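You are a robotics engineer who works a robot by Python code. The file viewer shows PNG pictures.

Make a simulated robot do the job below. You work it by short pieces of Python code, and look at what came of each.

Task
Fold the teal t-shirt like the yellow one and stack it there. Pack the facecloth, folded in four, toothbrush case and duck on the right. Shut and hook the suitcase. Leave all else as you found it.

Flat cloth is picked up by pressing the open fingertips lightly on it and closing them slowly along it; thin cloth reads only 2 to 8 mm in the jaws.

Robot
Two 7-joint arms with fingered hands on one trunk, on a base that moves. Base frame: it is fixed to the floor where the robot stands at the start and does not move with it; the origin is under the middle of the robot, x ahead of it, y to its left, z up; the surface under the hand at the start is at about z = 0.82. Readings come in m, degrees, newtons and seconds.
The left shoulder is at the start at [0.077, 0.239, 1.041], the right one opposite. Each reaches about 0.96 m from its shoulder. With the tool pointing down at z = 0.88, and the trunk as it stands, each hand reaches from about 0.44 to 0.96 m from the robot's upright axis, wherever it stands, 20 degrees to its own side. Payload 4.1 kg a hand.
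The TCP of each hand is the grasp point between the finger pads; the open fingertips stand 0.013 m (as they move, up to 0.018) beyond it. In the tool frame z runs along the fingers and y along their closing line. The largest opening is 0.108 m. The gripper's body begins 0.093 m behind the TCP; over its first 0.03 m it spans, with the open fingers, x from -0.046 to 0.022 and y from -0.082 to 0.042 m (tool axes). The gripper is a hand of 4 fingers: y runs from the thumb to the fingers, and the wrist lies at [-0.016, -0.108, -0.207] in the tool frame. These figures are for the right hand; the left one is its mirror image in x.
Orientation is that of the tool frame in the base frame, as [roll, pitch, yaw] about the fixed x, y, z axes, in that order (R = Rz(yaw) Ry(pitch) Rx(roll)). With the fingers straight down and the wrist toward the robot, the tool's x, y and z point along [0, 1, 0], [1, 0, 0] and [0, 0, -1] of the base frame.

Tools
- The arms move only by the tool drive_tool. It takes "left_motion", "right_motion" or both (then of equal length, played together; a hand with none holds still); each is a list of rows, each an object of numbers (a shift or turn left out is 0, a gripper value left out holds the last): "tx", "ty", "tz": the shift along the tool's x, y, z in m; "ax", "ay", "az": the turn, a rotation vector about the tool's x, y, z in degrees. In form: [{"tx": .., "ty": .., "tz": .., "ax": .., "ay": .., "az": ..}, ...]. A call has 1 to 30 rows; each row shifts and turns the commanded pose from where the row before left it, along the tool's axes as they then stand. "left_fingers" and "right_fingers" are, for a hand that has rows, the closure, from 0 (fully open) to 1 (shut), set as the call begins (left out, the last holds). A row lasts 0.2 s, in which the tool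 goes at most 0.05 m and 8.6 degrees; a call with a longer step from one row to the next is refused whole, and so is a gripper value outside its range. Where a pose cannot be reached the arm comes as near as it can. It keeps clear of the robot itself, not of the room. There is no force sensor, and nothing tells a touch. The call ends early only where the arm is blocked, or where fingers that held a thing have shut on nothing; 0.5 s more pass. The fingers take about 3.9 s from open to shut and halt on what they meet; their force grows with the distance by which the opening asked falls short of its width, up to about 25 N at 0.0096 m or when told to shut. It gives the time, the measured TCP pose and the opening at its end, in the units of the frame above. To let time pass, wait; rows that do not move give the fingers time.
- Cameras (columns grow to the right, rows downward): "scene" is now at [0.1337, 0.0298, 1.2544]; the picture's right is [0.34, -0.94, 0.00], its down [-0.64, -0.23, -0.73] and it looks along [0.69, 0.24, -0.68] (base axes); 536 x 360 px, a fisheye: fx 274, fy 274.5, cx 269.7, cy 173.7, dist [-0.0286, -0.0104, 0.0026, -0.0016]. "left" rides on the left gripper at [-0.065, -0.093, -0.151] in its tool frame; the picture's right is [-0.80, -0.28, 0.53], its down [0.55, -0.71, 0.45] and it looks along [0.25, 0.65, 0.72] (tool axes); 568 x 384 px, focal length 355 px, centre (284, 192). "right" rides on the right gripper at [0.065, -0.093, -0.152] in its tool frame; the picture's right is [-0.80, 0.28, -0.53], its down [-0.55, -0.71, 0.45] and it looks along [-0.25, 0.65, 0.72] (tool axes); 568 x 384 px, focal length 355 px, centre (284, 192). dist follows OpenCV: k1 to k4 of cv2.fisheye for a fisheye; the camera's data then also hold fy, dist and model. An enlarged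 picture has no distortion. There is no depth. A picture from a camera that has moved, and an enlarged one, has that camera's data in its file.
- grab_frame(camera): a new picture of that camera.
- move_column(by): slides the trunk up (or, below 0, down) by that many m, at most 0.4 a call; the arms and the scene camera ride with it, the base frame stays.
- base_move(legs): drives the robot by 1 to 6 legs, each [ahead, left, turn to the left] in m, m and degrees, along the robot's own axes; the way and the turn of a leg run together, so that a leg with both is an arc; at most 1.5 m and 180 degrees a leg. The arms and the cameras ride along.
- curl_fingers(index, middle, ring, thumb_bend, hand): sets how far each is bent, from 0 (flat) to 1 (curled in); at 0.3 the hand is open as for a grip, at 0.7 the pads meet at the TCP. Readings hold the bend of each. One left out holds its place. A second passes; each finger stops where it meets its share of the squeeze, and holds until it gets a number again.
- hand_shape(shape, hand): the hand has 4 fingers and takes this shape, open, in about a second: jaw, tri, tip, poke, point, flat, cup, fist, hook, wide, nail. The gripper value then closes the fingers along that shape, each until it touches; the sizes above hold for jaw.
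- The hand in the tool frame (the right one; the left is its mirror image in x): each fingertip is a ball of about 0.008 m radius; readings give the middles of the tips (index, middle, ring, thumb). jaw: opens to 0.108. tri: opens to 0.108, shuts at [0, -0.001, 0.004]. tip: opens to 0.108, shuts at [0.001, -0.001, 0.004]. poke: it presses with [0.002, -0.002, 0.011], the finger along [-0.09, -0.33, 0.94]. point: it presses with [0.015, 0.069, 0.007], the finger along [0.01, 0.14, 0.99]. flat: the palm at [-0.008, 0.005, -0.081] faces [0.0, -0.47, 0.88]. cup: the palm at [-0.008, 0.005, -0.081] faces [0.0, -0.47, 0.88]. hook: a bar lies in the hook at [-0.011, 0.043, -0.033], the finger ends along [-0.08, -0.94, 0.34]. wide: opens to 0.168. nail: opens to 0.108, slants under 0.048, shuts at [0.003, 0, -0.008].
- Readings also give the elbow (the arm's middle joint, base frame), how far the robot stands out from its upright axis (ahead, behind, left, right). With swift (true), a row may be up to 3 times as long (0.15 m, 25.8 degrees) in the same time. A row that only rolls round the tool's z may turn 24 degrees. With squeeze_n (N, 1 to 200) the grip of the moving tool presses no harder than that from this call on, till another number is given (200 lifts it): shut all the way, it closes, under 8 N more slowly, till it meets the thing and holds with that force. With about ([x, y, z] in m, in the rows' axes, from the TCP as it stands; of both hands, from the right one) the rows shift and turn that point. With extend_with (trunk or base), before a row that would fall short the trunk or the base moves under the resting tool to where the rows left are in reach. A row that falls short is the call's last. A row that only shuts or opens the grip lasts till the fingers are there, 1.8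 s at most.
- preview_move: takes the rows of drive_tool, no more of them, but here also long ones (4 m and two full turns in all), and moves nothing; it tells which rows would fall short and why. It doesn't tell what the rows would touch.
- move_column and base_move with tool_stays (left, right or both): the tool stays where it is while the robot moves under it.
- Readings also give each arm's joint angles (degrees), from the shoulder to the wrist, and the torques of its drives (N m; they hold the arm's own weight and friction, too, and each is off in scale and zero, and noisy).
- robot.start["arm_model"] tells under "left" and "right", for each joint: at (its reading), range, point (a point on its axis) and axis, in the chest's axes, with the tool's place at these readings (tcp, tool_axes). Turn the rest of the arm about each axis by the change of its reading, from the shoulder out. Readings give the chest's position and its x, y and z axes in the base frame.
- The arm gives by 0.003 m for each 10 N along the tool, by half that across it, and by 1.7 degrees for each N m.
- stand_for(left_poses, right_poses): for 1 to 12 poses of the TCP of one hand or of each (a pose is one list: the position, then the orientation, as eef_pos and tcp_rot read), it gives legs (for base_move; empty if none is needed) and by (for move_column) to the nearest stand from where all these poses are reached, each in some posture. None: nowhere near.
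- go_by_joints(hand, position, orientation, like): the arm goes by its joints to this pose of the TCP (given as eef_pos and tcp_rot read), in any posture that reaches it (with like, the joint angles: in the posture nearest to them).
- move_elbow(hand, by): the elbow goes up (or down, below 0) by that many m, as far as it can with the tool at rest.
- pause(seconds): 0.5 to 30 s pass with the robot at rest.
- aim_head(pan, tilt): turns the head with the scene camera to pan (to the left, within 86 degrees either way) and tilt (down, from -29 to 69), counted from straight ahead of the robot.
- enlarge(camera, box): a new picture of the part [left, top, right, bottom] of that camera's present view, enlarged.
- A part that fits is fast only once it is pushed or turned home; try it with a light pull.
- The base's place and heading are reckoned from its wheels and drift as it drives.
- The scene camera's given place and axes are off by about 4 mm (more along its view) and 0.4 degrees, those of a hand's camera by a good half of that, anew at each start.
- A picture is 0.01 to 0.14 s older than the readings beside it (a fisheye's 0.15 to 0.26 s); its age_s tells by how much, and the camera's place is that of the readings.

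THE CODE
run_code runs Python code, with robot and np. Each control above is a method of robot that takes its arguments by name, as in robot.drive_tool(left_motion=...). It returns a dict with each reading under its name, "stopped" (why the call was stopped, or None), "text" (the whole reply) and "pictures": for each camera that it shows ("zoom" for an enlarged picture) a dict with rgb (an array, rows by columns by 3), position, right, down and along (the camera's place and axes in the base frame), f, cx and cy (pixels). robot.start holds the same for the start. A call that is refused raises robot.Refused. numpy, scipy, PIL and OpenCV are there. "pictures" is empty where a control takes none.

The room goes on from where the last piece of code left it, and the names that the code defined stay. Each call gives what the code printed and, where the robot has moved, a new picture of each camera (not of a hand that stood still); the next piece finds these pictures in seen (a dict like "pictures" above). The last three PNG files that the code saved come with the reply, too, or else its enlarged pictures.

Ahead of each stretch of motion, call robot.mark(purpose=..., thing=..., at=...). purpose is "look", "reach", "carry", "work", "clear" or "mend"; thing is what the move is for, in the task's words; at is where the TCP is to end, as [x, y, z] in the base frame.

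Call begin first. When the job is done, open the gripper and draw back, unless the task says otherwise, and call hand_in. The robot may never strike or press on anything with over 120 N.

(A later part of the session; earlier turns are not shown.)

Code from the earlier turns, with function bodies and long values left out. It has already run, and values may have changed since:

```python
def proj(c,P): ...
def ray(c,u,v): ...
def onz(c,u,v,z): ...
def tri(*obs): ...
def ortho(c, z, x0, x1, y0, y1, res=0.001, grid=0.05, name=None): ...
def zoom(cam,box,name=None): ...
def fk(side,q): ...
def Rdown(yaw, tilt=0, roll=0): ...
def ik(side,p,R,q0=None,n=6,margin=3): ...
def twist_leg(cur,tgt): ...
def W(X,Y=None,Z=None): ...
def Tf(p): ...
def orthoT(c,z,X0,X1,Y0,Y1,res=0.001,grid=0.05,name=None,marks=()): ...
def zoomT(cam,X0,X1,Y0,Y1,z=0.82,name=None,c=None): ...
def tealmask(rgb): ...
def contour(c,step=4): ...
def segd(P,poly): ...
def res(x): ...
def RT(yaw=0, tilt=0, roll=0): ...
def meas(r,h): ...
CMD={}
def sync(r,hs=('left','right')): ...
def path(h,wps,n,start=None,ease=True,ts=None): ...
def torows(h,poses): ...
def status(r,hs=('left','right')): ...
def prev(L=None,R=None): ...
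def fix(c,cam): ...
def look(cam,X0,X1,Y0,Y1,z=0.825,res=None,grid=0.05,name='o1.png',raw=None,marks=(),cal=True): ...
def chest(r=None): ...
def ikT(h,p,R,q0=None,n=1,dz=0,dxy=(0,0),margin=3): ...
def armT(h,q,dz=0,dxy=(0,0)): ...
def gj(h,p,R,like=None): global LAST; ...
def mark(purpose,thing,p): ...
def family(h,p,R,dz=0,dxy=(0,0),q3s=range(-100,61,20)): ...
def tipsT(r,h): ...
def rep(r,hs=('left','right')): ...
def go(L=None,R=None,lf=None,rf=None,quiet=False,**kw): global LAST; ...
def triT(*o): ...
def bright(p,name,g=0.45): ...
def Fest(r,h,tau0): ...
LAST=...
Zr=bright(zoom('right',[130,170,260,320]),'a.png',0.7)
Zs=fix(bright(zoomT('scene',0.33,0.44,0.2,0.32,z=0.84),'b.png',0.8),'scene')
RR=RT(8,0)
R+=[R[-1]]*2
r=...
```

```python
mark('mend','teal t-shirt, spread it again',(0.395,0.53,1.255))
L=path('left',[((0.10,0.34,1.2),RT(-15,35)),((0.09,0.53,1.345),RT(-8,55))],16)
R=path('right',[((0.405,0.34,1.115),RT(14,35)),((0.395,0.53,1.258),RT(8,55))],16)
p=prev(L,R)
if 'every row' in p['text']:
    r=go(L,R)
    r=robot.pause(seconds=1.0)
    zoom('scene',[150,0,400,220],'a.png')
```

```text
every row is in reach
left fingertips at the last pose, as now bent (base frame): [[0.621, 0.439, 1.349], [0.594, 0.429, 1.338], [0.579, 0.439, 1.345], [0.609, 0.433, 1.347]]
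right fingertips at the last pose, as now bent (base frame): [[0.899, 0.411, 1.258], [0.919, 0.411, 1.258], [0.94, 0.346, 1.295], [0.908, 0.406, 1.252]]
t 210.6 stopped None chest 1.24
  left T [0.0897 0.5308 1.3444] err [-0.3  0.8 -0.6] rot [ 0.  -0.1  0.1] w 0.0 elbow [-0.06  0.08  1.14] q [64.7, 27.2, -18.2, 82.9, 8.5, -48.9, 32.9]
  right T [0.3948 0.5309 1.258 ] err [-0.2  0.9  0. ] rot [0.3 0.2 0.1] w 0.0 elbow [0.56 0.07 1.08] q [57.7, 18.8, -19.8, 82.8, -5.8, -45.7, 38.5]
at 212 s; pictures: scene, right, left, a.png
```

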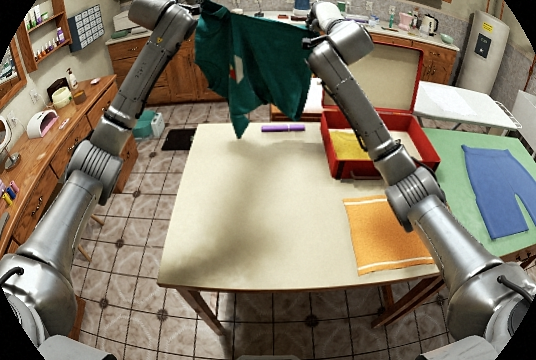

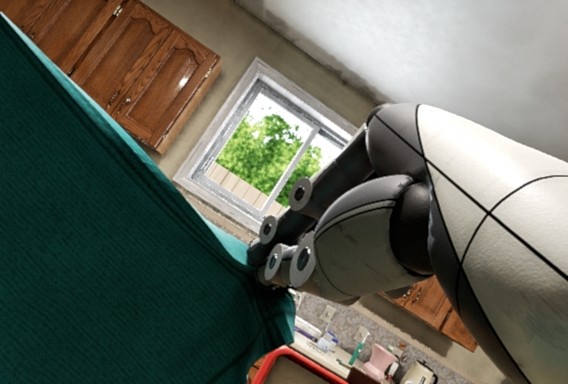

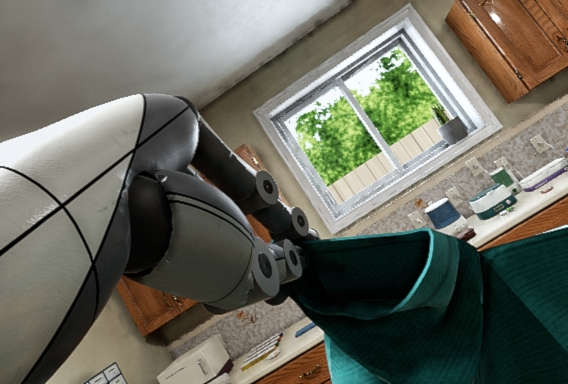

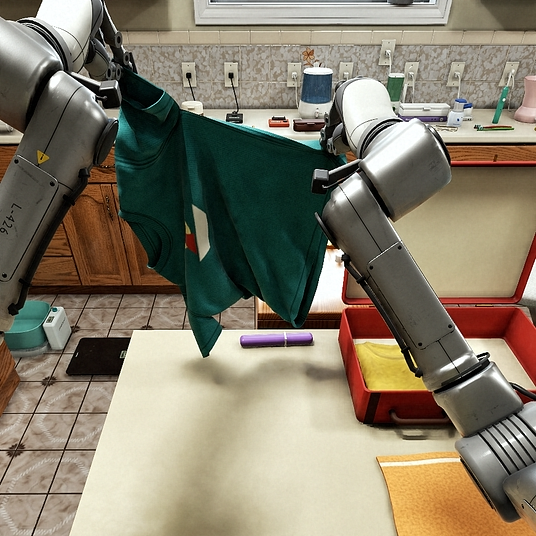

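```python
mark('mend','teal t-shirt, lay it flat',(0.37,0.30,1.03))
L=path('left',[((0.04,0.56,1.32),RT(-8,52)),((0.035,0.47,1.235),RT(-10,44)),((0.05,0.30,1.10),RT(-14,28))],16)
R=path('right',[((0.35,0.57,1.27),RT(8,52)),((0.345,0.48,1.175),RT(10,44)),((0.358,0.31,1.025),RT(12,28))],16)
p=prev(L,R)
if 'every row' in p['text']:
    r=go(L,R)
    zoom('scene',[130,60,400,300],'a.png')
```

```text
every row is in reach
left fingertips at the last pose, as now bent (base frame): [[0.56, 0.212, 1.099], [0.533, 0.202, 1.096], [0.519, 0.216, 1.1], [0.55, 0.208, 1.1]]
right fingertips at the last pose, as now bent (base frame): [[0.842, 0.194, 1.022], [0.862, 0.195, 1.023], [0.885, 0.156, 1.085], [0.852, 0.188, 1.02]]
t 215.9 stopped None chest 1.24
  left T [0.0495 0.3001 1.0993] err [-0.5  0.1 -0.7] rot [ 0.1  0.2 -0.2] w 0.0 elbow [-0.19 -0.08  1.01] q [31.7, 41.0, -20.0, 127.8, 23.0, -75.4, 36.9]
  right T [0.3577 0.3107 1.0254] err [-0.3  0.7  0.4] rot [-0.1 -0.   0.1] w 0.0 elbow [ 0.58 -0.06  0.93] q [30.4, 16.3, -30.4, 118.3, -3.3, -77.5, 35.1]
at 216 s; pictures: scene, right, left, a.png
```

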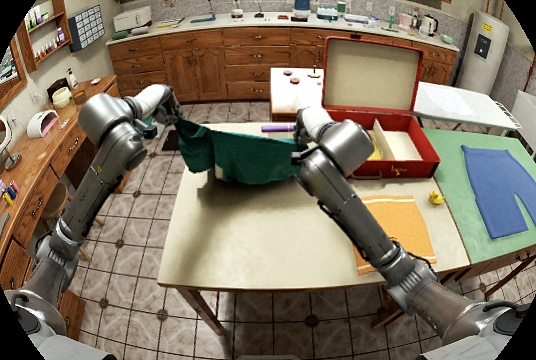

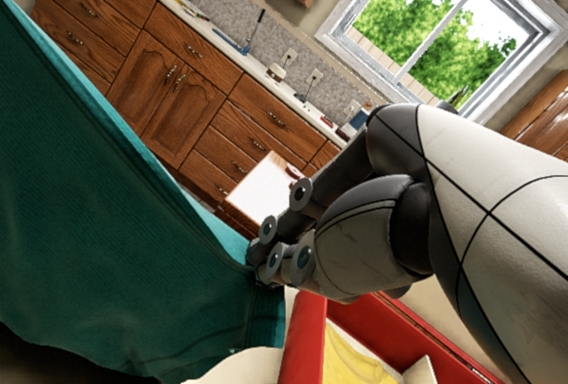

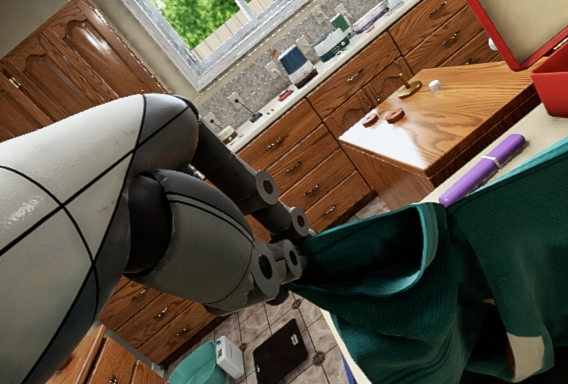

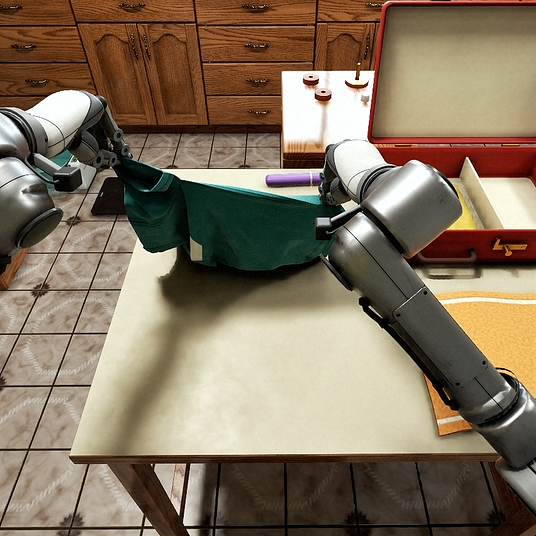

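```python
mark('mend','teal t-shirt, lay it flat',(0.405,0.14,0.858))
L=path('left',[((0.07,0.17,0.975),RT(-22,12)),((0.10,0.065,0.875),RT(-25,0))],12)
R=path('right',[((0.378,0.21,0.925),RT(20,12)),((0.408,0.135,0.858),RT(25,0))],12)
p=prev(L,R)
if 'every row' in p['text']:
    r=go(L,R)
    PS=look('scene',-0.08,0.52,0.0,0.62,z=0.826,res=0.0008,grid=0.05,name='o1.png',raw='a.png')
```

```text
every row is in reach
left fingertips at the last pose, as now bent (base frame): [[0.59, -0.031, 0.869], [0.561, -0.035, 0.876], [0.551, -0.018, 0.875], [0.579, -0.031, 0.874]]
right fingertips at the last pose, as now bent (base frame): [[0.877, 0.011, 0.853], [0.896, 0.017, 0.854], [0.915, 0.016, 0.929], [0.887, 0.008, 0.854]]
t 219.2 stopped None chest 1.24
  left T [0.1005 0.0646 0.8745] err [ 0.5 -0.4 -0.5] rot [ 0.1  0.1 -0.3] w 0.0 elbow [-0.19 -0.23  0.94] q [6.6, 39.6, -38.4, 144.0, 16.4, -86.0, 34.7]
  right T [0.4083 0.1359 0.8582] err [0.3 0.9 0.2] rot [ 0.2 -0.  -0.1] w 0.0 elbow [ 0.66 -0.18  0.9 ] q [12.2, 26.3, -34.9, 131.2, 15.4, -88.3, 26.6]
at 219 s; pictures: scene, right, left, a.png, o1.png
```

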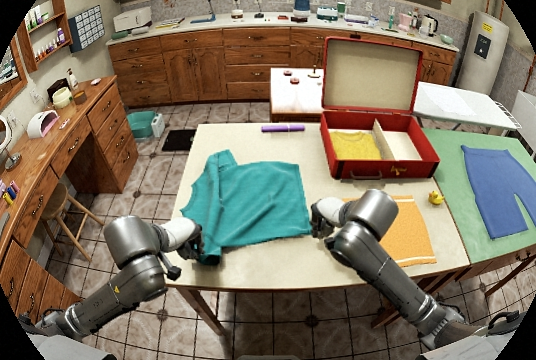

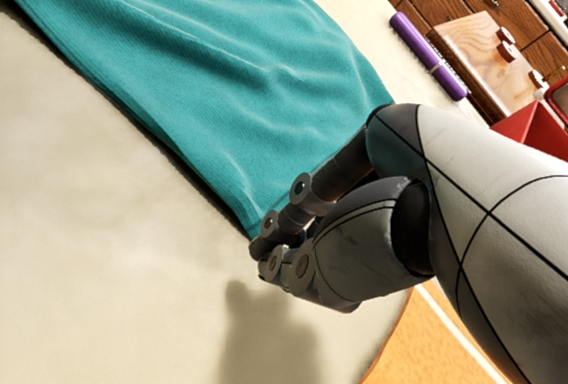

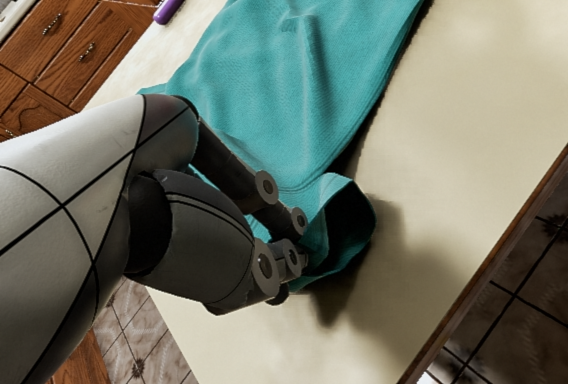

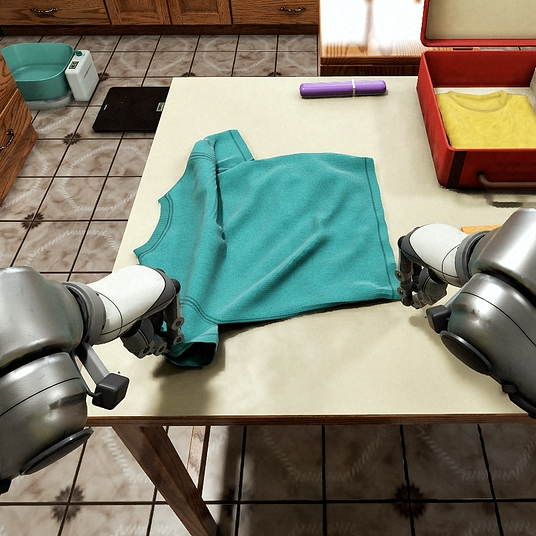

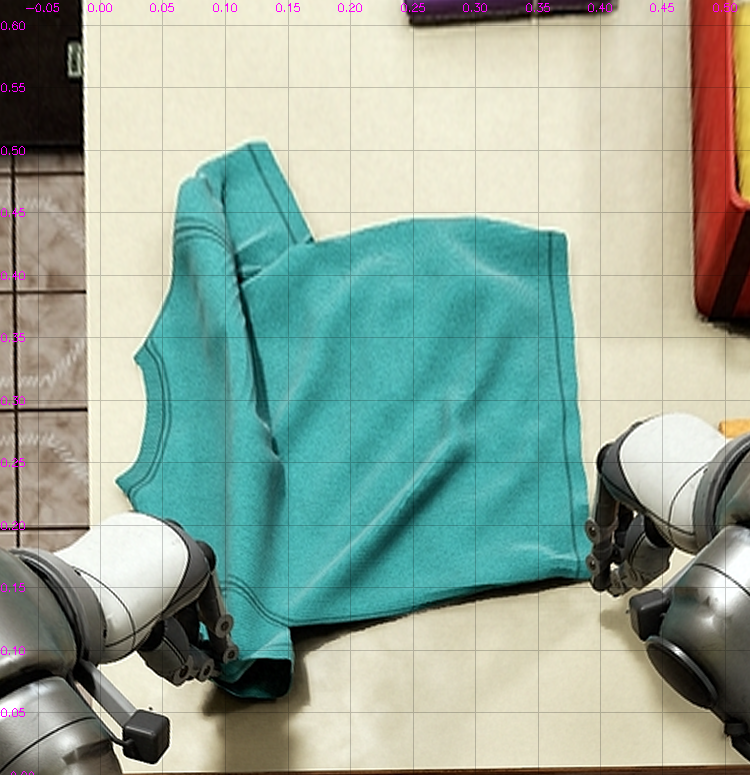

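```python
mark('clear','teal t-shirt near sleeve',(0.09,0.05,0.90))
L=path('left',[((0.088,0.05,0.85),RT(-30,0))],4); L+=[L[-1]]*4
R=path('right',[((0.40,0.20,0.91),RT(18,0))],8)
r=go(L[:4],R[:4],rf=0.5,quiet=True)
r=go(L[4:],R[4:],lf=0.5,quiet=True)
mark('mend','teal t-shirt far shoulder and hem corner',(0.345,0.39,0.88))
L=path('left',[((0.082,0.05,0.90),RT(-30,0)),((0.07,0.25,0.935),RT(-45,0,5)),((0.07,0.44,0.915),RT(-60,0,15))],14)
R=path('right',[((0.345,0.385,0.885),RT(5,0))],14)
p=prev(L,R)
if 'every row' in p['text']:
    r=go(L,R)
    Zl=bright(zoomT('left',0.03,0.19,0.38,0.53,z=0.835),'a.png',0.75)
    Zs=fix(zoomT('scene',0.0,0.45,0.0,0.55,z=0.83,name='b.png'),'scene')
    Zr=look('right',0.26,0.42,0.33,0.49,z=0.824,res=0.0003,grid=0.02,name='o1.png',cal=False)
```

```text
every row is in reach
left fingertips at the last pose, as now bent (base frame): [[0.612, 0.353, 0.909], [0.605, 0.369, 0.914], [0.598, 0.383, 0.922], [0.545, 0.333, 0.913]]
right fingertips at the last pose, as now bent (base frame): [[0.838, 0.301, 0.88], [0.856, 0.301, 0.881], [0.874, 0.259, 0.945], [0.85, 0.23, 0.882]]
Traceback (most recent call last):
  File "code84", line 12, in <module>
    r=go(L,R)
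  File "code34", line 11, in go
    r=robot.drive_tool(**a,**kw); LAST=r
Refused: row 7 steps farther than a row can; nothing moved
at 222 s; pictures: scene, right, left
```

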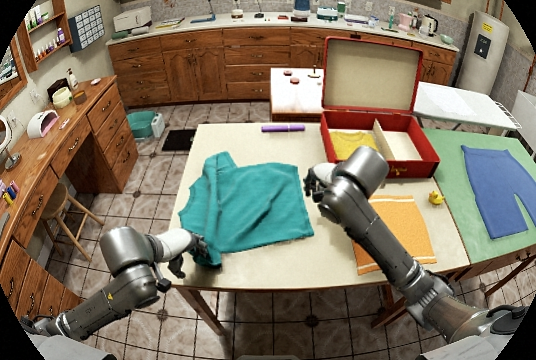

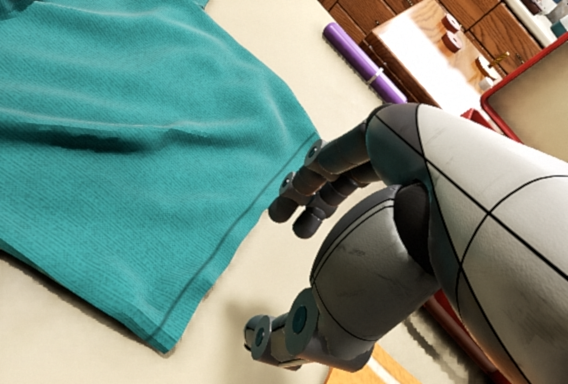

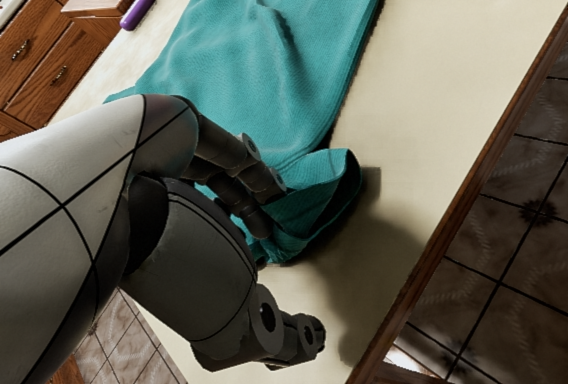

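```python
def ok_rows(h,P,vmax=0.046,amax=8.2):
    return all(np.linalg.norm([w['tx'],w['ty'],w['tz']])<=vmax and np.linalg.norm([w['ax'],w['ay'],w['az']])<=amax for w in torows(h,P))
def plan(Lw=None,Rw=None,n=2,vmax=0.046,tsL=None,tsR=None):
    while n<=30:
        L=path('left',Lw,n,ts=tsL) if Lw else None; R=path('right',Rw,n,ts=tsR) if Rw else None
        if (L is None or ok_rows('left',L,vmax)) and (R is None or ok_rows('right',R,vmax)): return L,R
        n+=1
    raise ValueError('too long')
def mv(Lw=None,Rw=None,n=2,vmax=0.046,check=True,tsL=None,tsR=None,**kw):
    L,R=plan(Lw,Rw,n,vmax,tsL,tsR)
    if check:
        a={}
        if L: a['left_motion']=torows('left',L)
        if R: a['right_motion']=torows('right',R)
        t=robot.preview_move(**a)['text']
        if 'every row' not in t: raise RuntimeError(t)
    return go(L,R,**kw)
r=mv([((0.082,0.05,0.90),RT(-30,0)),((0.07,0.25,0.935),RT(-45,0,5)),((0.07,0.44,0.915),RT(-60,0,15))],[((0.345,0.385,0.885),RT(5,0))])
Zl=bright(zoomT('left',0.03,0.19,0.38,0.53,z=0.835),'a.png',0.75)
Zs=fix(zoomT('scene',0.0,0.45,0.0,0.55,z=0.83,name='b.png'),'scene')
Zr=look('right',0.26,0.42,0.33,0.49,z=0.824,res=0.0003,grid=0.02,name='o1.png',cal=False)
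```

```text
t 227.9 stopped None chest 1.239
  left T [0.0701 0.4401 0.9144] err [ 0.1  0.1 -0.6] rot [-0.  -0.   0.1] w 0.054 elbow [-0.1   0.08  1.3 ] q [92.7, 43.5, -133.5, 67.8, 14.9, 15.6, 76.6]
  right T [0.3444 0.3855 0.8856] err [-0.6  0.5  0.6] rot [ 0.1  0.1 -0.1] w 0.0548 elbow [0.54 0.   0.98] q [43.2, 11.9, -31.9, 83.1, 11.8, -80.9, 38.3]
at 228 s; pictures: scene, right, left, a.png, b.png, o1.png
```

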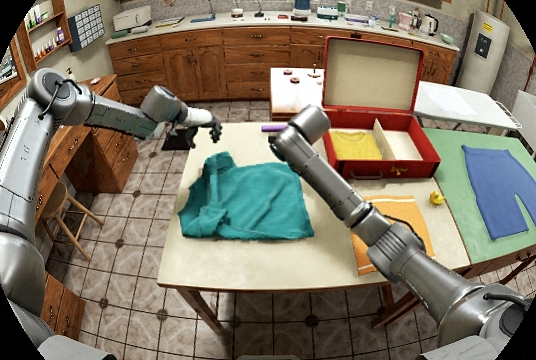

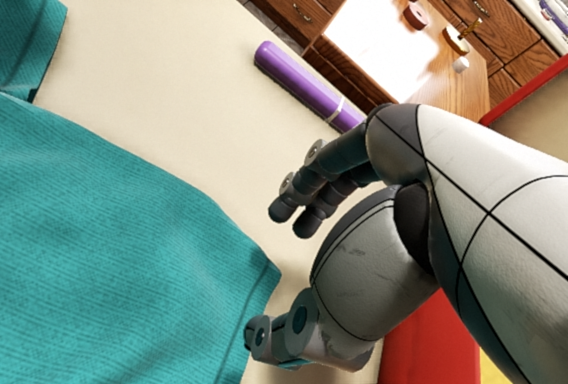

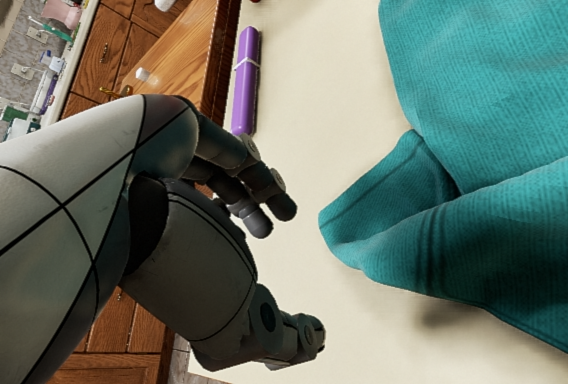

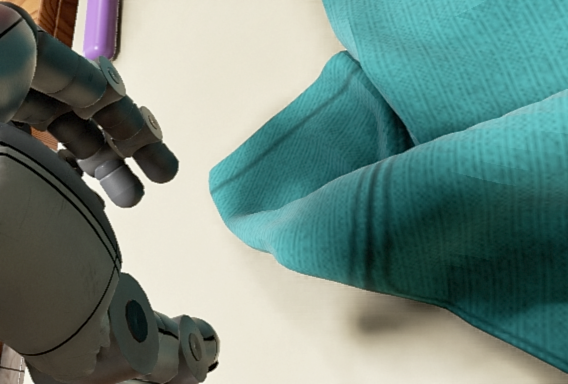

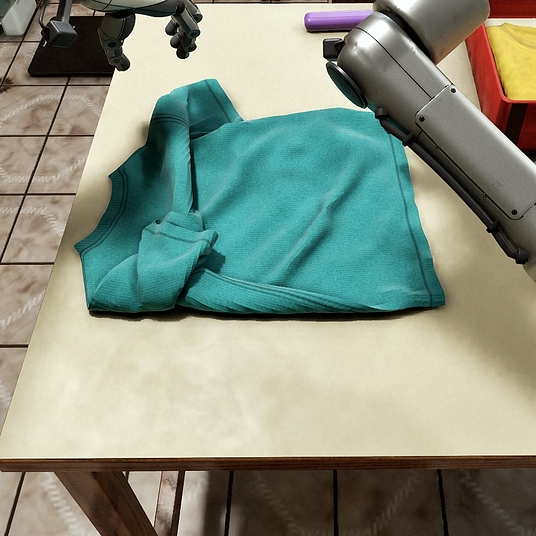

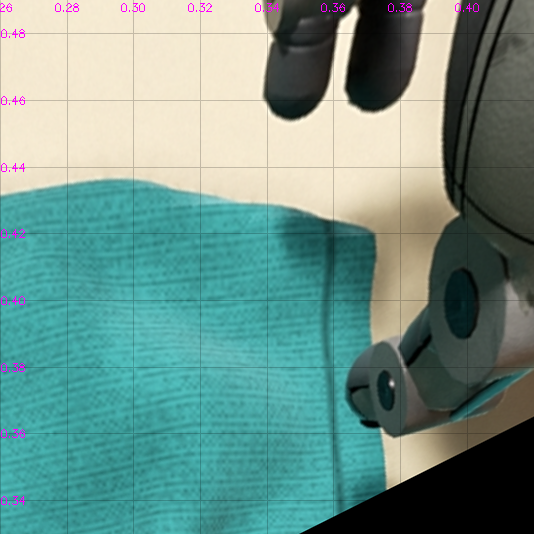

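```python
def seqcheck(Ls,Rs,dz=0,dxy=(0,0),qL=None,qR=None):
    qL=qL if qL is not None else LAST['left_joint angles']; qR=qR if qR is not None else LAST['right_joint angles']
    for a,b in zip(Ls,Rs):
        eL,qL=ikT('left',*a,qL,dz=dz,dxy=dxy); eR,qR=ikT('right',*b,qR,dz=dz,dxy=dxy)
        pl=np.vstack([armT('left',qL,dz,dxy)[[3,5]],a[0]]); pr=np.vstack([armT('right',qR,dz,dxy)[[3,5]],b[0]])
        dens=lambda p:np.vstack([np.linspace(p[i],p[i+1],12) for i in range(2)])
        d=np.linalg.norm(dens(pl)[:,None]-dens(pr)[None],axis=-1).min()
        print(round(eL,3),qL.round(0),round(eR,3),qR.round(0),'gap',round(d,2),'elb',pl[0].round(2),pr[0].round(2))
Ls=[((0.07,0.42,0.845),RT(-70,0,12)),((0.2,0.42,1.1),RT(-70,5,25)),((0.44,0.42,1.25),RT(-70,10,35)),((0.25,0.42,1.05),RT(-70,10,25)),((0.04,0.42,0.85),RT(-70,10,12))]
Rs=[((0.04,0.17,0.84),RT(75)),((0.2,0.16,1.1),RT(75,10,-10)),((0.44,0.16,1.25),RT(75,20,-25)),((0.25,0.16,1.05),RT(75,5,-10)),((0.04,0.16,0.85),RT(75,-10,0))]
seqcheck(Ls,Rs)
Zs=fix(zoomT('scene',0.0,0.2,0.36,0.52,z=0.835,name='a.png'),'scene'); Zs2=fix(zoomT('scene',-0.02,0.18,0.12,0.30,z=0.835,name='b.png'),'scene')
```

```text
0.0 [  83.   40. -130.   58.   16.   27.   66.] 0.0 [ 48.   1. -59.  86.  41. -67.   3.] gap 0.23 elb [-0.1   0.08  1.23] [0.45 0.   0.99]
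0.0 [ 106.   47. -121.   75.  -23.   18.  107.] 0.0 [ 50.  13. -31. 128.  50. -97.   4.] gap 0.23 elb [-0.09  0.06  1.39] [0.53 0.03 1.02]
0.0 [ 124.   21. -126.   58.  -18.   18.  121.] 0.0 [  49.   34.   11.  138.   84. -103.  -11.] gap 0.21 elb [0.1  0.05 1.46] [0.69 0.02 1.07]
0.0 [  98.   42. -115.   74.  -23.   11.  102.] 0.0 [ 43.  17. -31. 130.  50. -99.  -0.] gap 0.23 elb [-0.08  0.08  1.34] [0.57 0.01 0.99]
0.0 [  70.   46. -106.   50.   -1.   36.   66.] 0.0 [ 61.   2. -69.  84.  51. -69.  13.] gap 0.23 elb [-0.15  0.05  1.17] [0.44 0.05 1.05]
at 228 s; pictures: a.png, b.png
```

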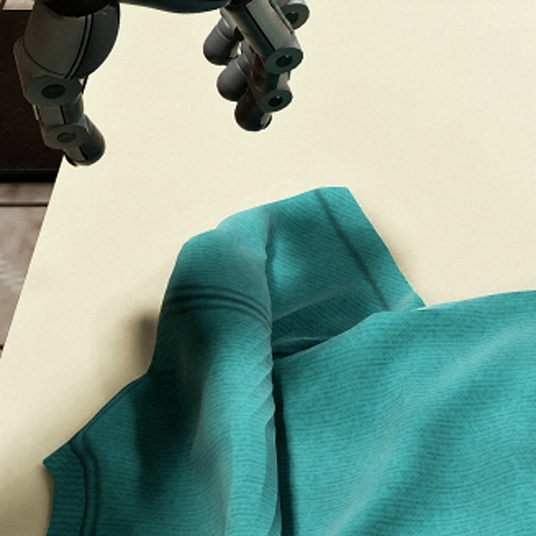

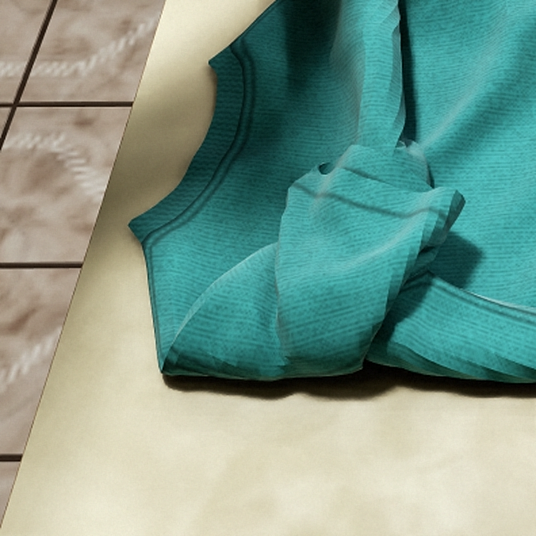

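```python
print(triT((Zl,372,287),(Zs,165,310)),triT((Zl,372,166),(Zs,268,322)),triT((Zl,455,310),(Zs,148,372)),Tf(onz(Zs2,162,372,0.826)),Tf(onz(Zs2,275,378,0.828)))
mark('mend','teal t-shirt shoulders',(0.055,0.17,0.885))
r=mv([((0.07,0.425,0.895),RT(-72,0,12))],[((0.22,0.25,0.915),RT(35)),((0.058,0.168,0.885),RT(55))],rf=0.5,lf=0.52)
Zr=bright(zoomT('right',0.0,0.13,0.12,0.25,z=0.83),'a.png',0.75)
Zl2=bright(zoomT('left',0.02,0.15,0.37,0.50,z=0.835),'b.png',0.75)
print(tipsT(r,'left').round(3),tipsT(r,'right').round(3))
orthoT(Zr,0.83,0.0,0.14,0.11,0.25,res=0.00025,grid=0.02,name='o1.png',marks=tipsT(r,'right')[[0,1,3]]);
```

```text
(array([0.0616, 0.3991, 0.8397]), [0.0008, 0.0008]) (array([0.1089, 0.3929, 0.8413]), [0.0028, 0.0028]) (array([0.0552, 0.3755, 0.8243]), [0.0001, 0.0001]) [0.0411839 0.1453324 0.826    ] [0.09076898 0.14160209 0.828     ]
t 230.6 stopped None chest 1.24
  left T [0.07   0.4255 0.8941] err [-0.   0.5 -0.9] rot [ 0.  -0.  -0.1] w 0.0513 elbow [-0.1   0.08  1.27] q [88.7, 42.4, -132.3, 60.8, 13.7, 29.2, 68.8]
  right T [0.0576 0.1691 0.8851] err [-0.4  1.1  0.1] rot [-0.1  0.1  0.1] w 0.0548 elbow [0.47 0.02 1.  ] q [50.6, 4.6, -62.9, 96.8, 29.2, -74.2, 32.6]
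[[0.105 0.43  0.888]
 [0.099 0.446 0.892]
 [0.094 0.462 0.9  ]
 [0.037 0.418 0.892]] [[0.024 0.182 0.88 ]
 [0.034 0.197 0.881]
 [0.078 0.187 0.944]
 [0.088 0.15  0.882]]
at 231 s; pictures: scene, right, left, a.png, b.png, o1.png
```

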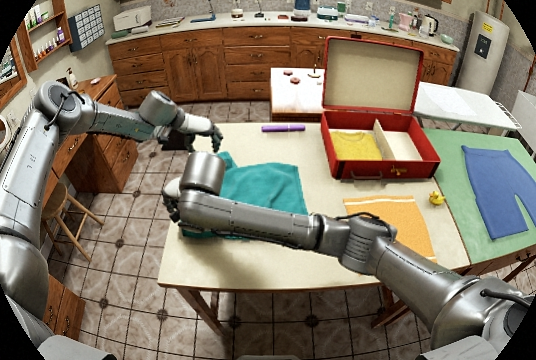

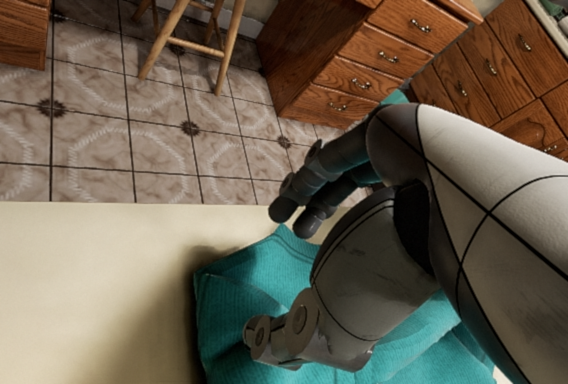

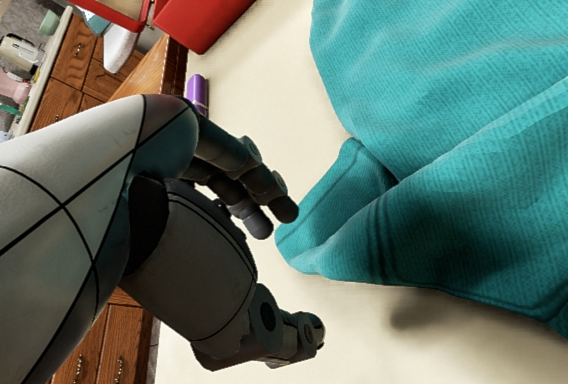

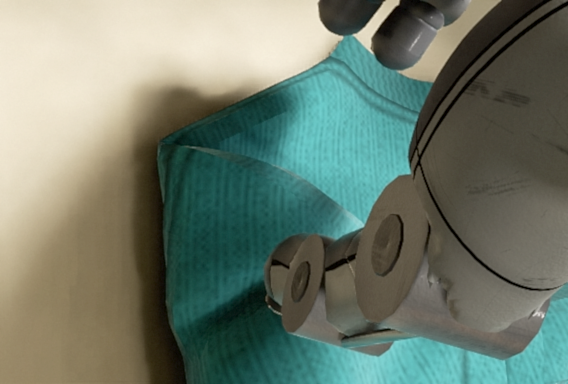

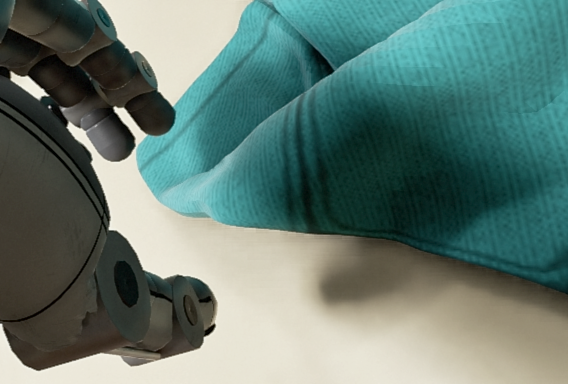

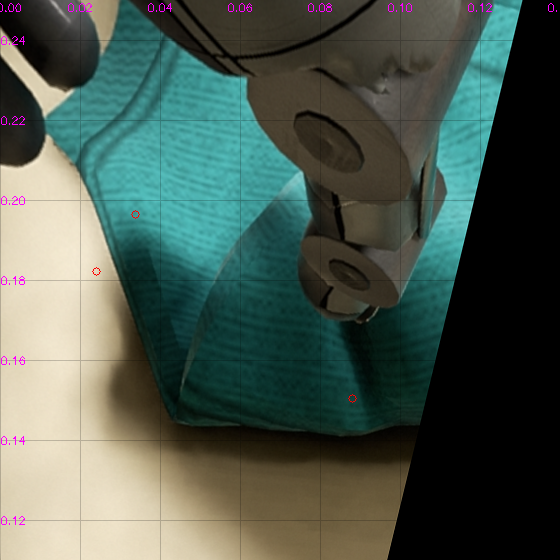

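```python
mark('mend','teal t-shirt shoulders',(0.056,0.157,0.837))
RL=RT(-72,5,10); RR=RT(44,1)
r=mv([((0.068,0.394,0.87),RL),((0.068,0.392,0.838),RL)],[((0.057,0.156,0.86),RR),((0.057,0.155,0.8365),RR)],n=6,lf=0.62,rf=0.56,quiet=True); rep(r)
L=[CMD['left']]*11; R=path('right',[((0.055,0.158,0.837),RR)],11)
r=go(L,R,lf=1.0,rf=1.0,squeeze_n=10,quiet=True); rep(r)
mark('mend','teal t-shirt, hang it by the shoulders',(0.10,0.15,0.93))
r=mv([((0.075,0.395,0.875),RL),((0.11,0.41,0.93),RT(-72,5,15))],[((0.062,0.155,0.875),RR),((0.10,0.15,0.93),RT(55,3,-3))],n=8,quiet=True); rep(r)
bright(zoom('left',[190,130,440,384]),'a.png',0.75); bright(zoom('right',[130,130,380,384]),'b.png',0.75);
```

```text
left z 0.8379 err [-1.2  0.  -0.1] tips [-0.0076, 0.0283, 0.0043] [0.0017, -0.0277, 0.0028] tipz [0.8348 0.833 ] w 0.0413 tq [16.57, 9.49, 4.68, -3.03, 0.24, 0.23, -0.04]
right z 0.8368 err [-1.1  1.2  0.3] tips [0.0091, 0.0325, 0.0051] [-0.0027, -0.0315, 0.0038] tipz [0.8321 0.8326] w 0.047 tq [15.21, -4.6, 8.05, 7.73, -1.44, 0.9, 0.11]
left z 0.8374 err [-1.   0.3 -0.6] tips [-0.0122, 0.0039, 0.0051] [0.0002, -0.0112, 0.0035] tipz [0.8306 0.833 ] w 0.0 tq [17.43, 9.16, 4.71, -3.55, 0.33, 0.25, 0.01]
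right z 0.837 err [-1.   1.1  0. ] tips [0.0098, 0.002, 0.0041] [0.001, -0.0096, 0.0043] tipz [0.8329 0.8325] w 0.0 tq [15.45, -4.26, 7.81, 6.69, -1.34, 0.64, 0.02]
left z 0.9298 err [ 0.6 -0.5 -0.2] tips [-0.0122, 0.0039, 0.0051] [0.0002, -0.0112, 0.0035] tipz [0.9221 0.9255] w 0.0 tq [18.34, 8.65, 5.63, -4.25, 0.41, -0.05, -0.01]
right z 0.9299 err [-0.7  0.8 -0.1] tips [0.0098, 0.002, 0.0041] [0.001, -0.0096, 0.0043] tipz [0.9254 0.9251] w 0.0 tq [16.35, -0.96, 8.2, 6.68, -1.05, 0.82, 0.13]
at 240 s; pictures: scene, right, left, a.png, b.png
```

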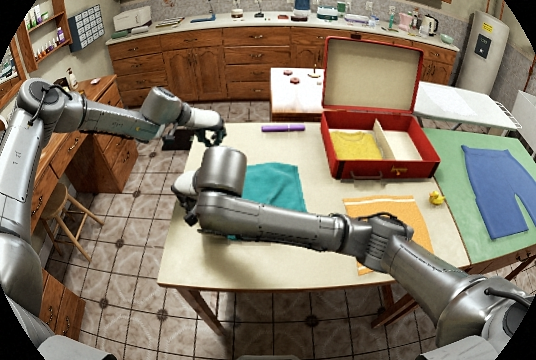

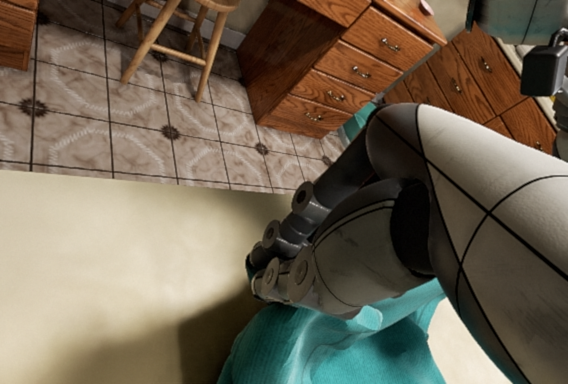

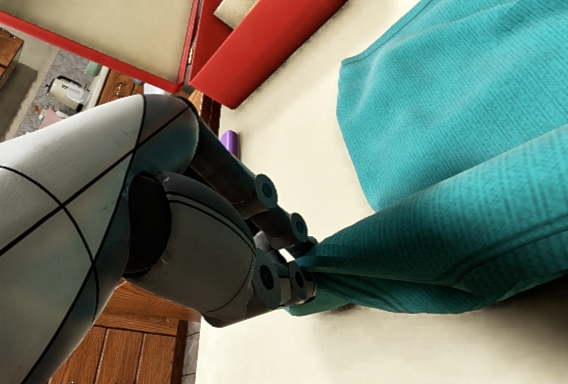

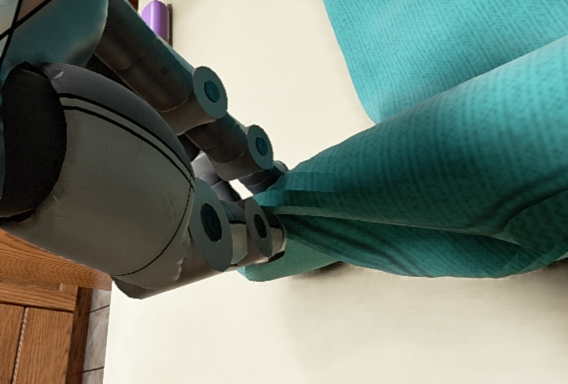

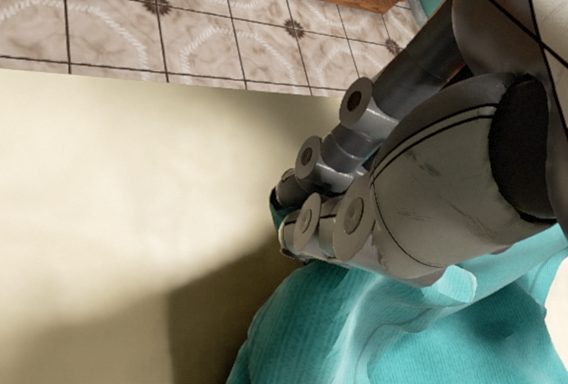

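```python
mark('mend','teal t-shirt, hang it by the shoulders',(0.43,0.165,1.265))
r=mv([((0.24,0.415,1.11),RT(-72,5,22)),((0.425,0.415,1.262),RT(-72,8,30))],[((0.24,0.163,1.11),RT(68,8,-8)),((0.425,0.165,1.262),RT(75,15,-22))],n=17,squeeze_n=14)
r=robot.pause(seconds=1.0)
zoom('scene',[200,0,440,240],'a.png');
```

```text
t 245.2 stopped None chest 1.24
  left T [0.4249 0.4155 1.2617] err [-0.1  0.5 -0.3] rot [-0.1 -0.   0.1] w 0.0 elbow [0.11 0.02 1.5 ] q [130.8, 20.3, -139.2, 64.7, 19.7, 20.1, 96.0]
  right T [0.4245 0.1648 1.2614] err [-0.5 -0.2 -0.6] rot [ 0.1  0.  -0.1] w 0.0 elbow [ 0.79 -0.01  1.18] q [54.6, 57.5, -7.6, 136.1, 90.3, -80.8, -3.3]
at 246 s; pictures: scene, right, left, a.png
```

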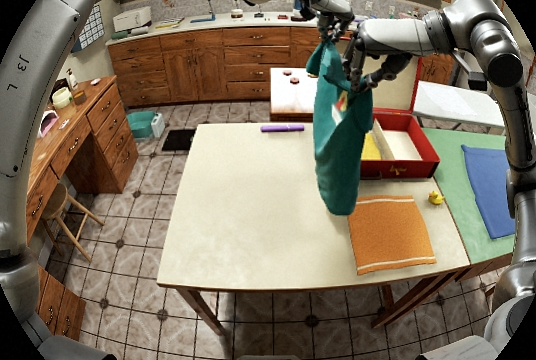

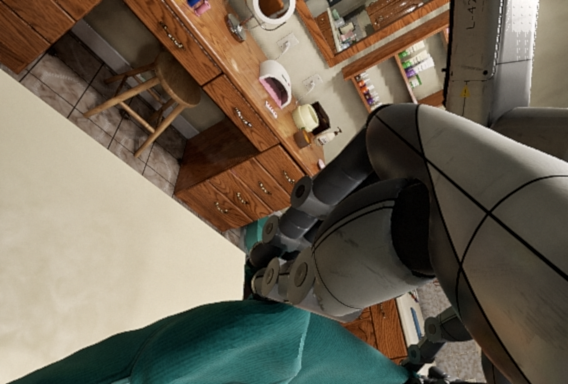

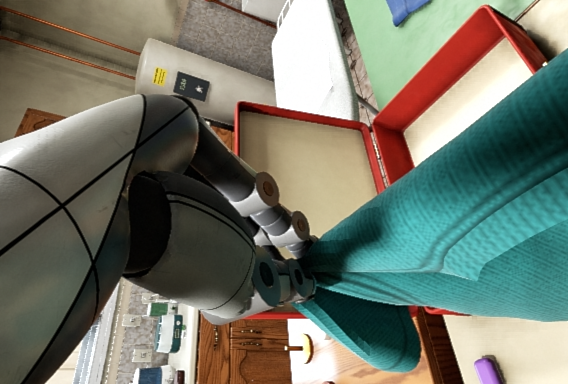

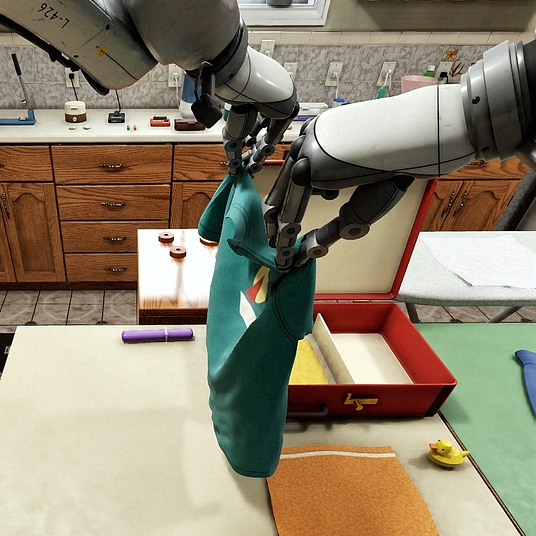

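```python
mark('mend','teal t-shirt, lay it flat',(0.04,0.165,0.86))
r=mv([((0.39,0.415,1.24),RT(-72,8,30)),((0.22,0.417,1.06),RT(-72,8,22)),((0.075,0.42,0.905),RT(-72,10,14))],
     [((0.39,0.165,1.24),RT(75,12,-20)),((0.22,0.165,1.06),RT(70,3,-8)),((0.075,0.165,0.905),RT(60,-8,0))],n=20)
zoom('scene',[150,90,390,300],'a.png');
```

```text
t 251.8 stopped None chest 1.24
  left T [0.0727 0.4192 0.9045] err [-2.3 -0.8 -0.5] rot [ 0.1  0.1 -0.1] w 0.0 elbow [-0.15  0.06  1.25] q [81.2, 48.9, -117.4, 64.8, 10.9, 28.4, 60.7]
  right T [0.0737 0.1662 0.9052] err [-1.3  1.2  0.2] rot [ 0.   0.1 -0.1] w 0.0 elbow [0.47 0.05 1.04] q [57.9, 6.7, -62.9, 96.7, 42.5, -79.4, 29.5]
at 252 s; pictures: scene, right, left, a.png
```

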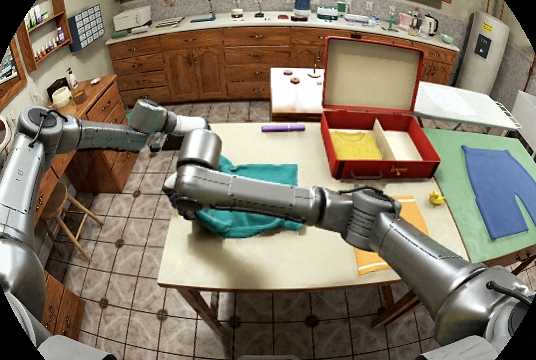

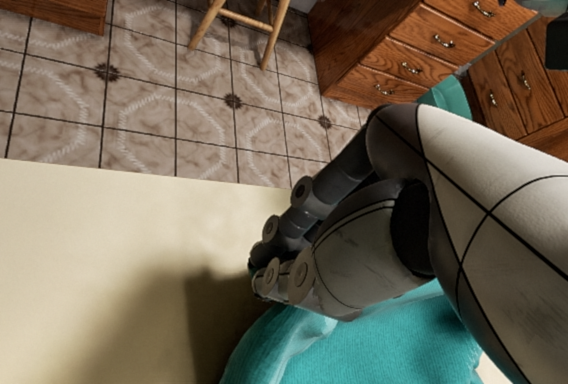

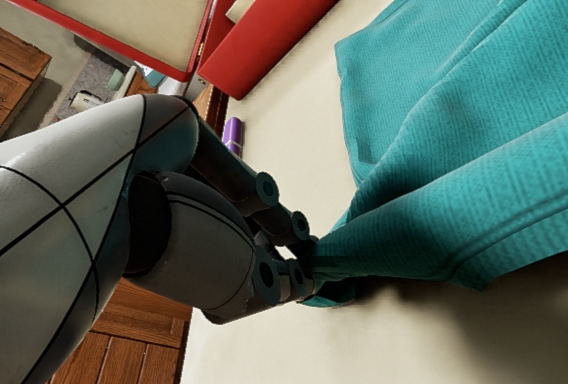

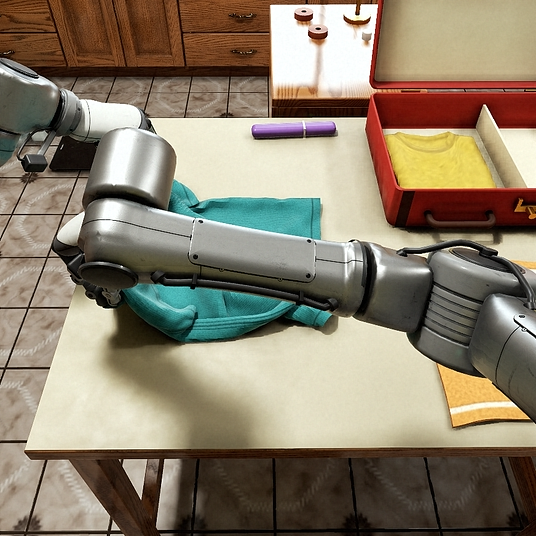

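```python
mark('mend','teal t-shirt, lay it flat',(-0.005,0.163,0.845))
r=mv([((0.02,0.42,0.895),RT(-72,10,14))],[((-0.005,0.163,0.847),RT(55,-10,0))],n=7,quiet=True)
mark('clear','teal t-shirt near shoulder',(0.0,0.15,0.92))
r=go(R=[CMD['right']]*6,rf=0.55,quiet=True)
r=mv(Rw=[((-0.005,0.158,0.90),RT(55,-5,0))],n=5,quiet=True)
bright(zoom('right',[130,130,380,384]),'a.png',0.75);
```

```text
at 259 s; pictures: scene, right, left, a.png
```

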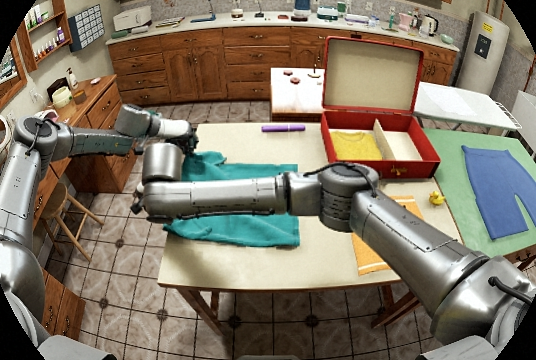

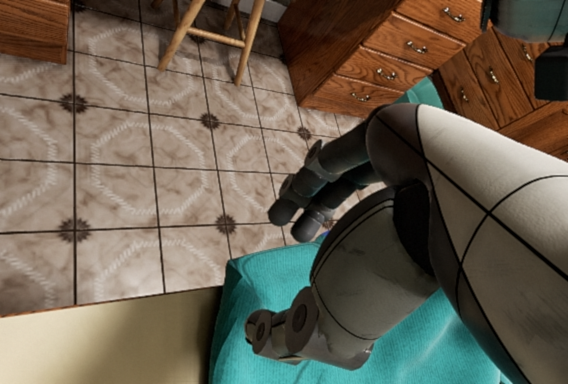

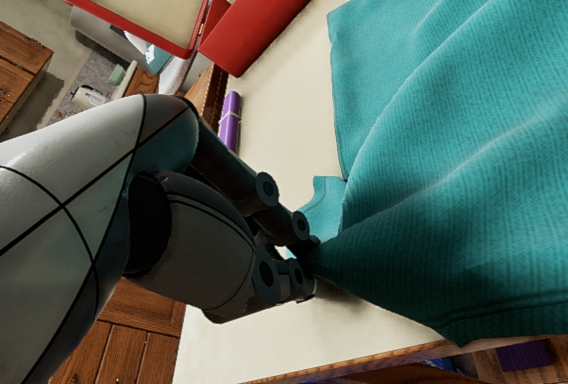

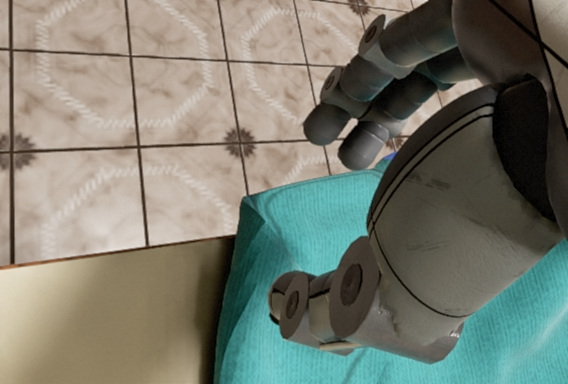

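```python
mark('reach','teal t-shirt hem',(0.44,0.26,0.95))
r=mv(Rw=[((0.15,0.19,0.95),RT(55,0)),((0.44,0.26,0.95),RT(60,0))],quiet=True)
PS=look('scene',-0.1,0.5,0.02,0.62,z=0.826,res=0.0008,grid=0.05,name='o1.png',raw='a.png')
```

```text
at 263 s; pictures: scene, right, a.png, o1.png
```

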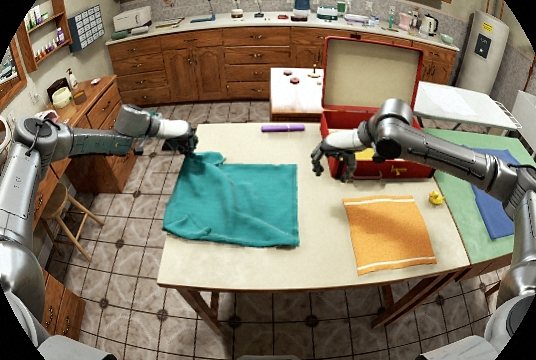

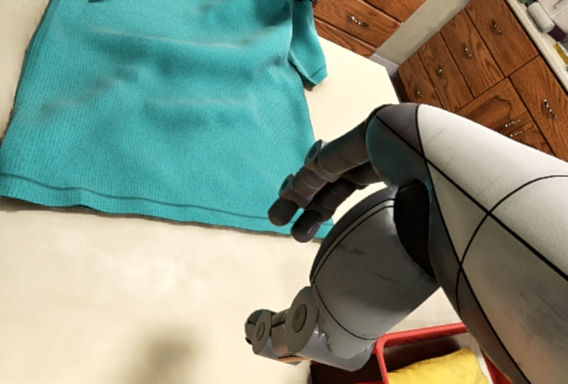

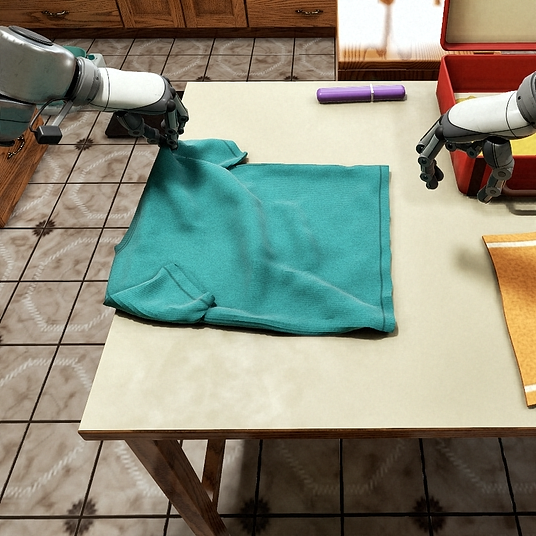

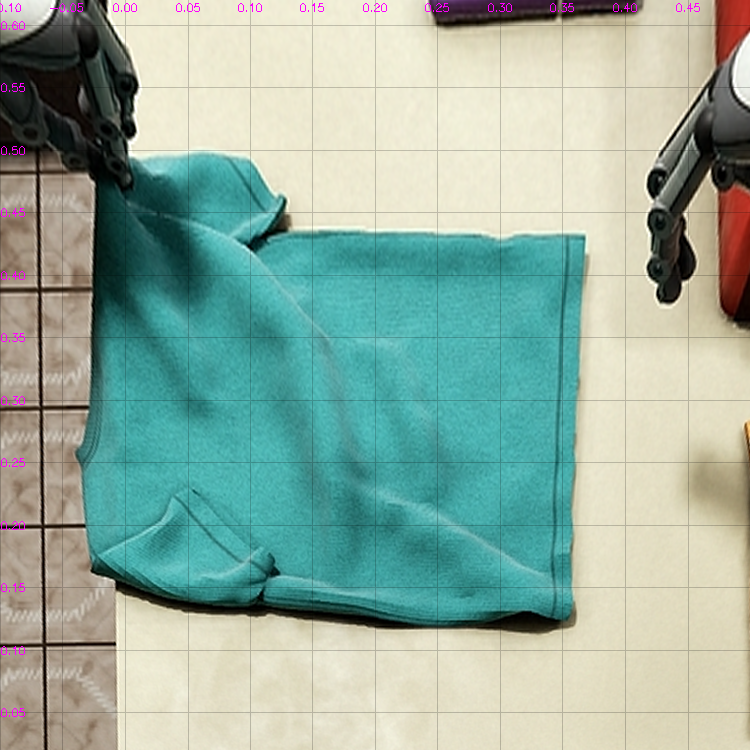

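```python
mark('mend','teal t-shirt, lay it flat',(-0.015,0.40,0.847))
r=mv([((-0.015,0.402,0.847),RT(-72,10,12))],n=6,quiet=True)
mark('clear','teal t-shirt far shoulder',(-0.01,0.41,0.90))
r=go(L=[CMD['left']]*6,lf=0.55,quiet=True)
r=mv([((-0.018,0.405,0.89),RT(-70,6,12))],n=4,quiet=True)
bright(zoom('left',[190,100,470,384]),'a.png',0.75)
mark('reach','teal t-shirt far sleeve',(0.02,0.47,0.905))
r=mv([((0.0,0.46,0.91),RT(-50,2,12))],n=4)
Zl=bright(zoomT('left',-0.02,0.15,0.40,0.55,z=0.83),'b.png',0.75)
Zs=look('scene',-0.1,0.25,0.3,0.6,z=0.826,res=0.0005,grid=0.02,name='o1.png')
```

```text
t 269.5 stopped None chest 1.24
  left T [-3.000e-04  4.606e-01  9.096e-01] err [-0.3  0.6 -0.4] rot [-0.  -0.3  0.2] w 0.0494 elbow [-0.13  0.07  1.27] q [87.2, 46.3, -130.7, 58.3, 11.9, 21.0, 84.2]
at 269 s; pictures: scene, left, a.png, b.png, o1.png
```

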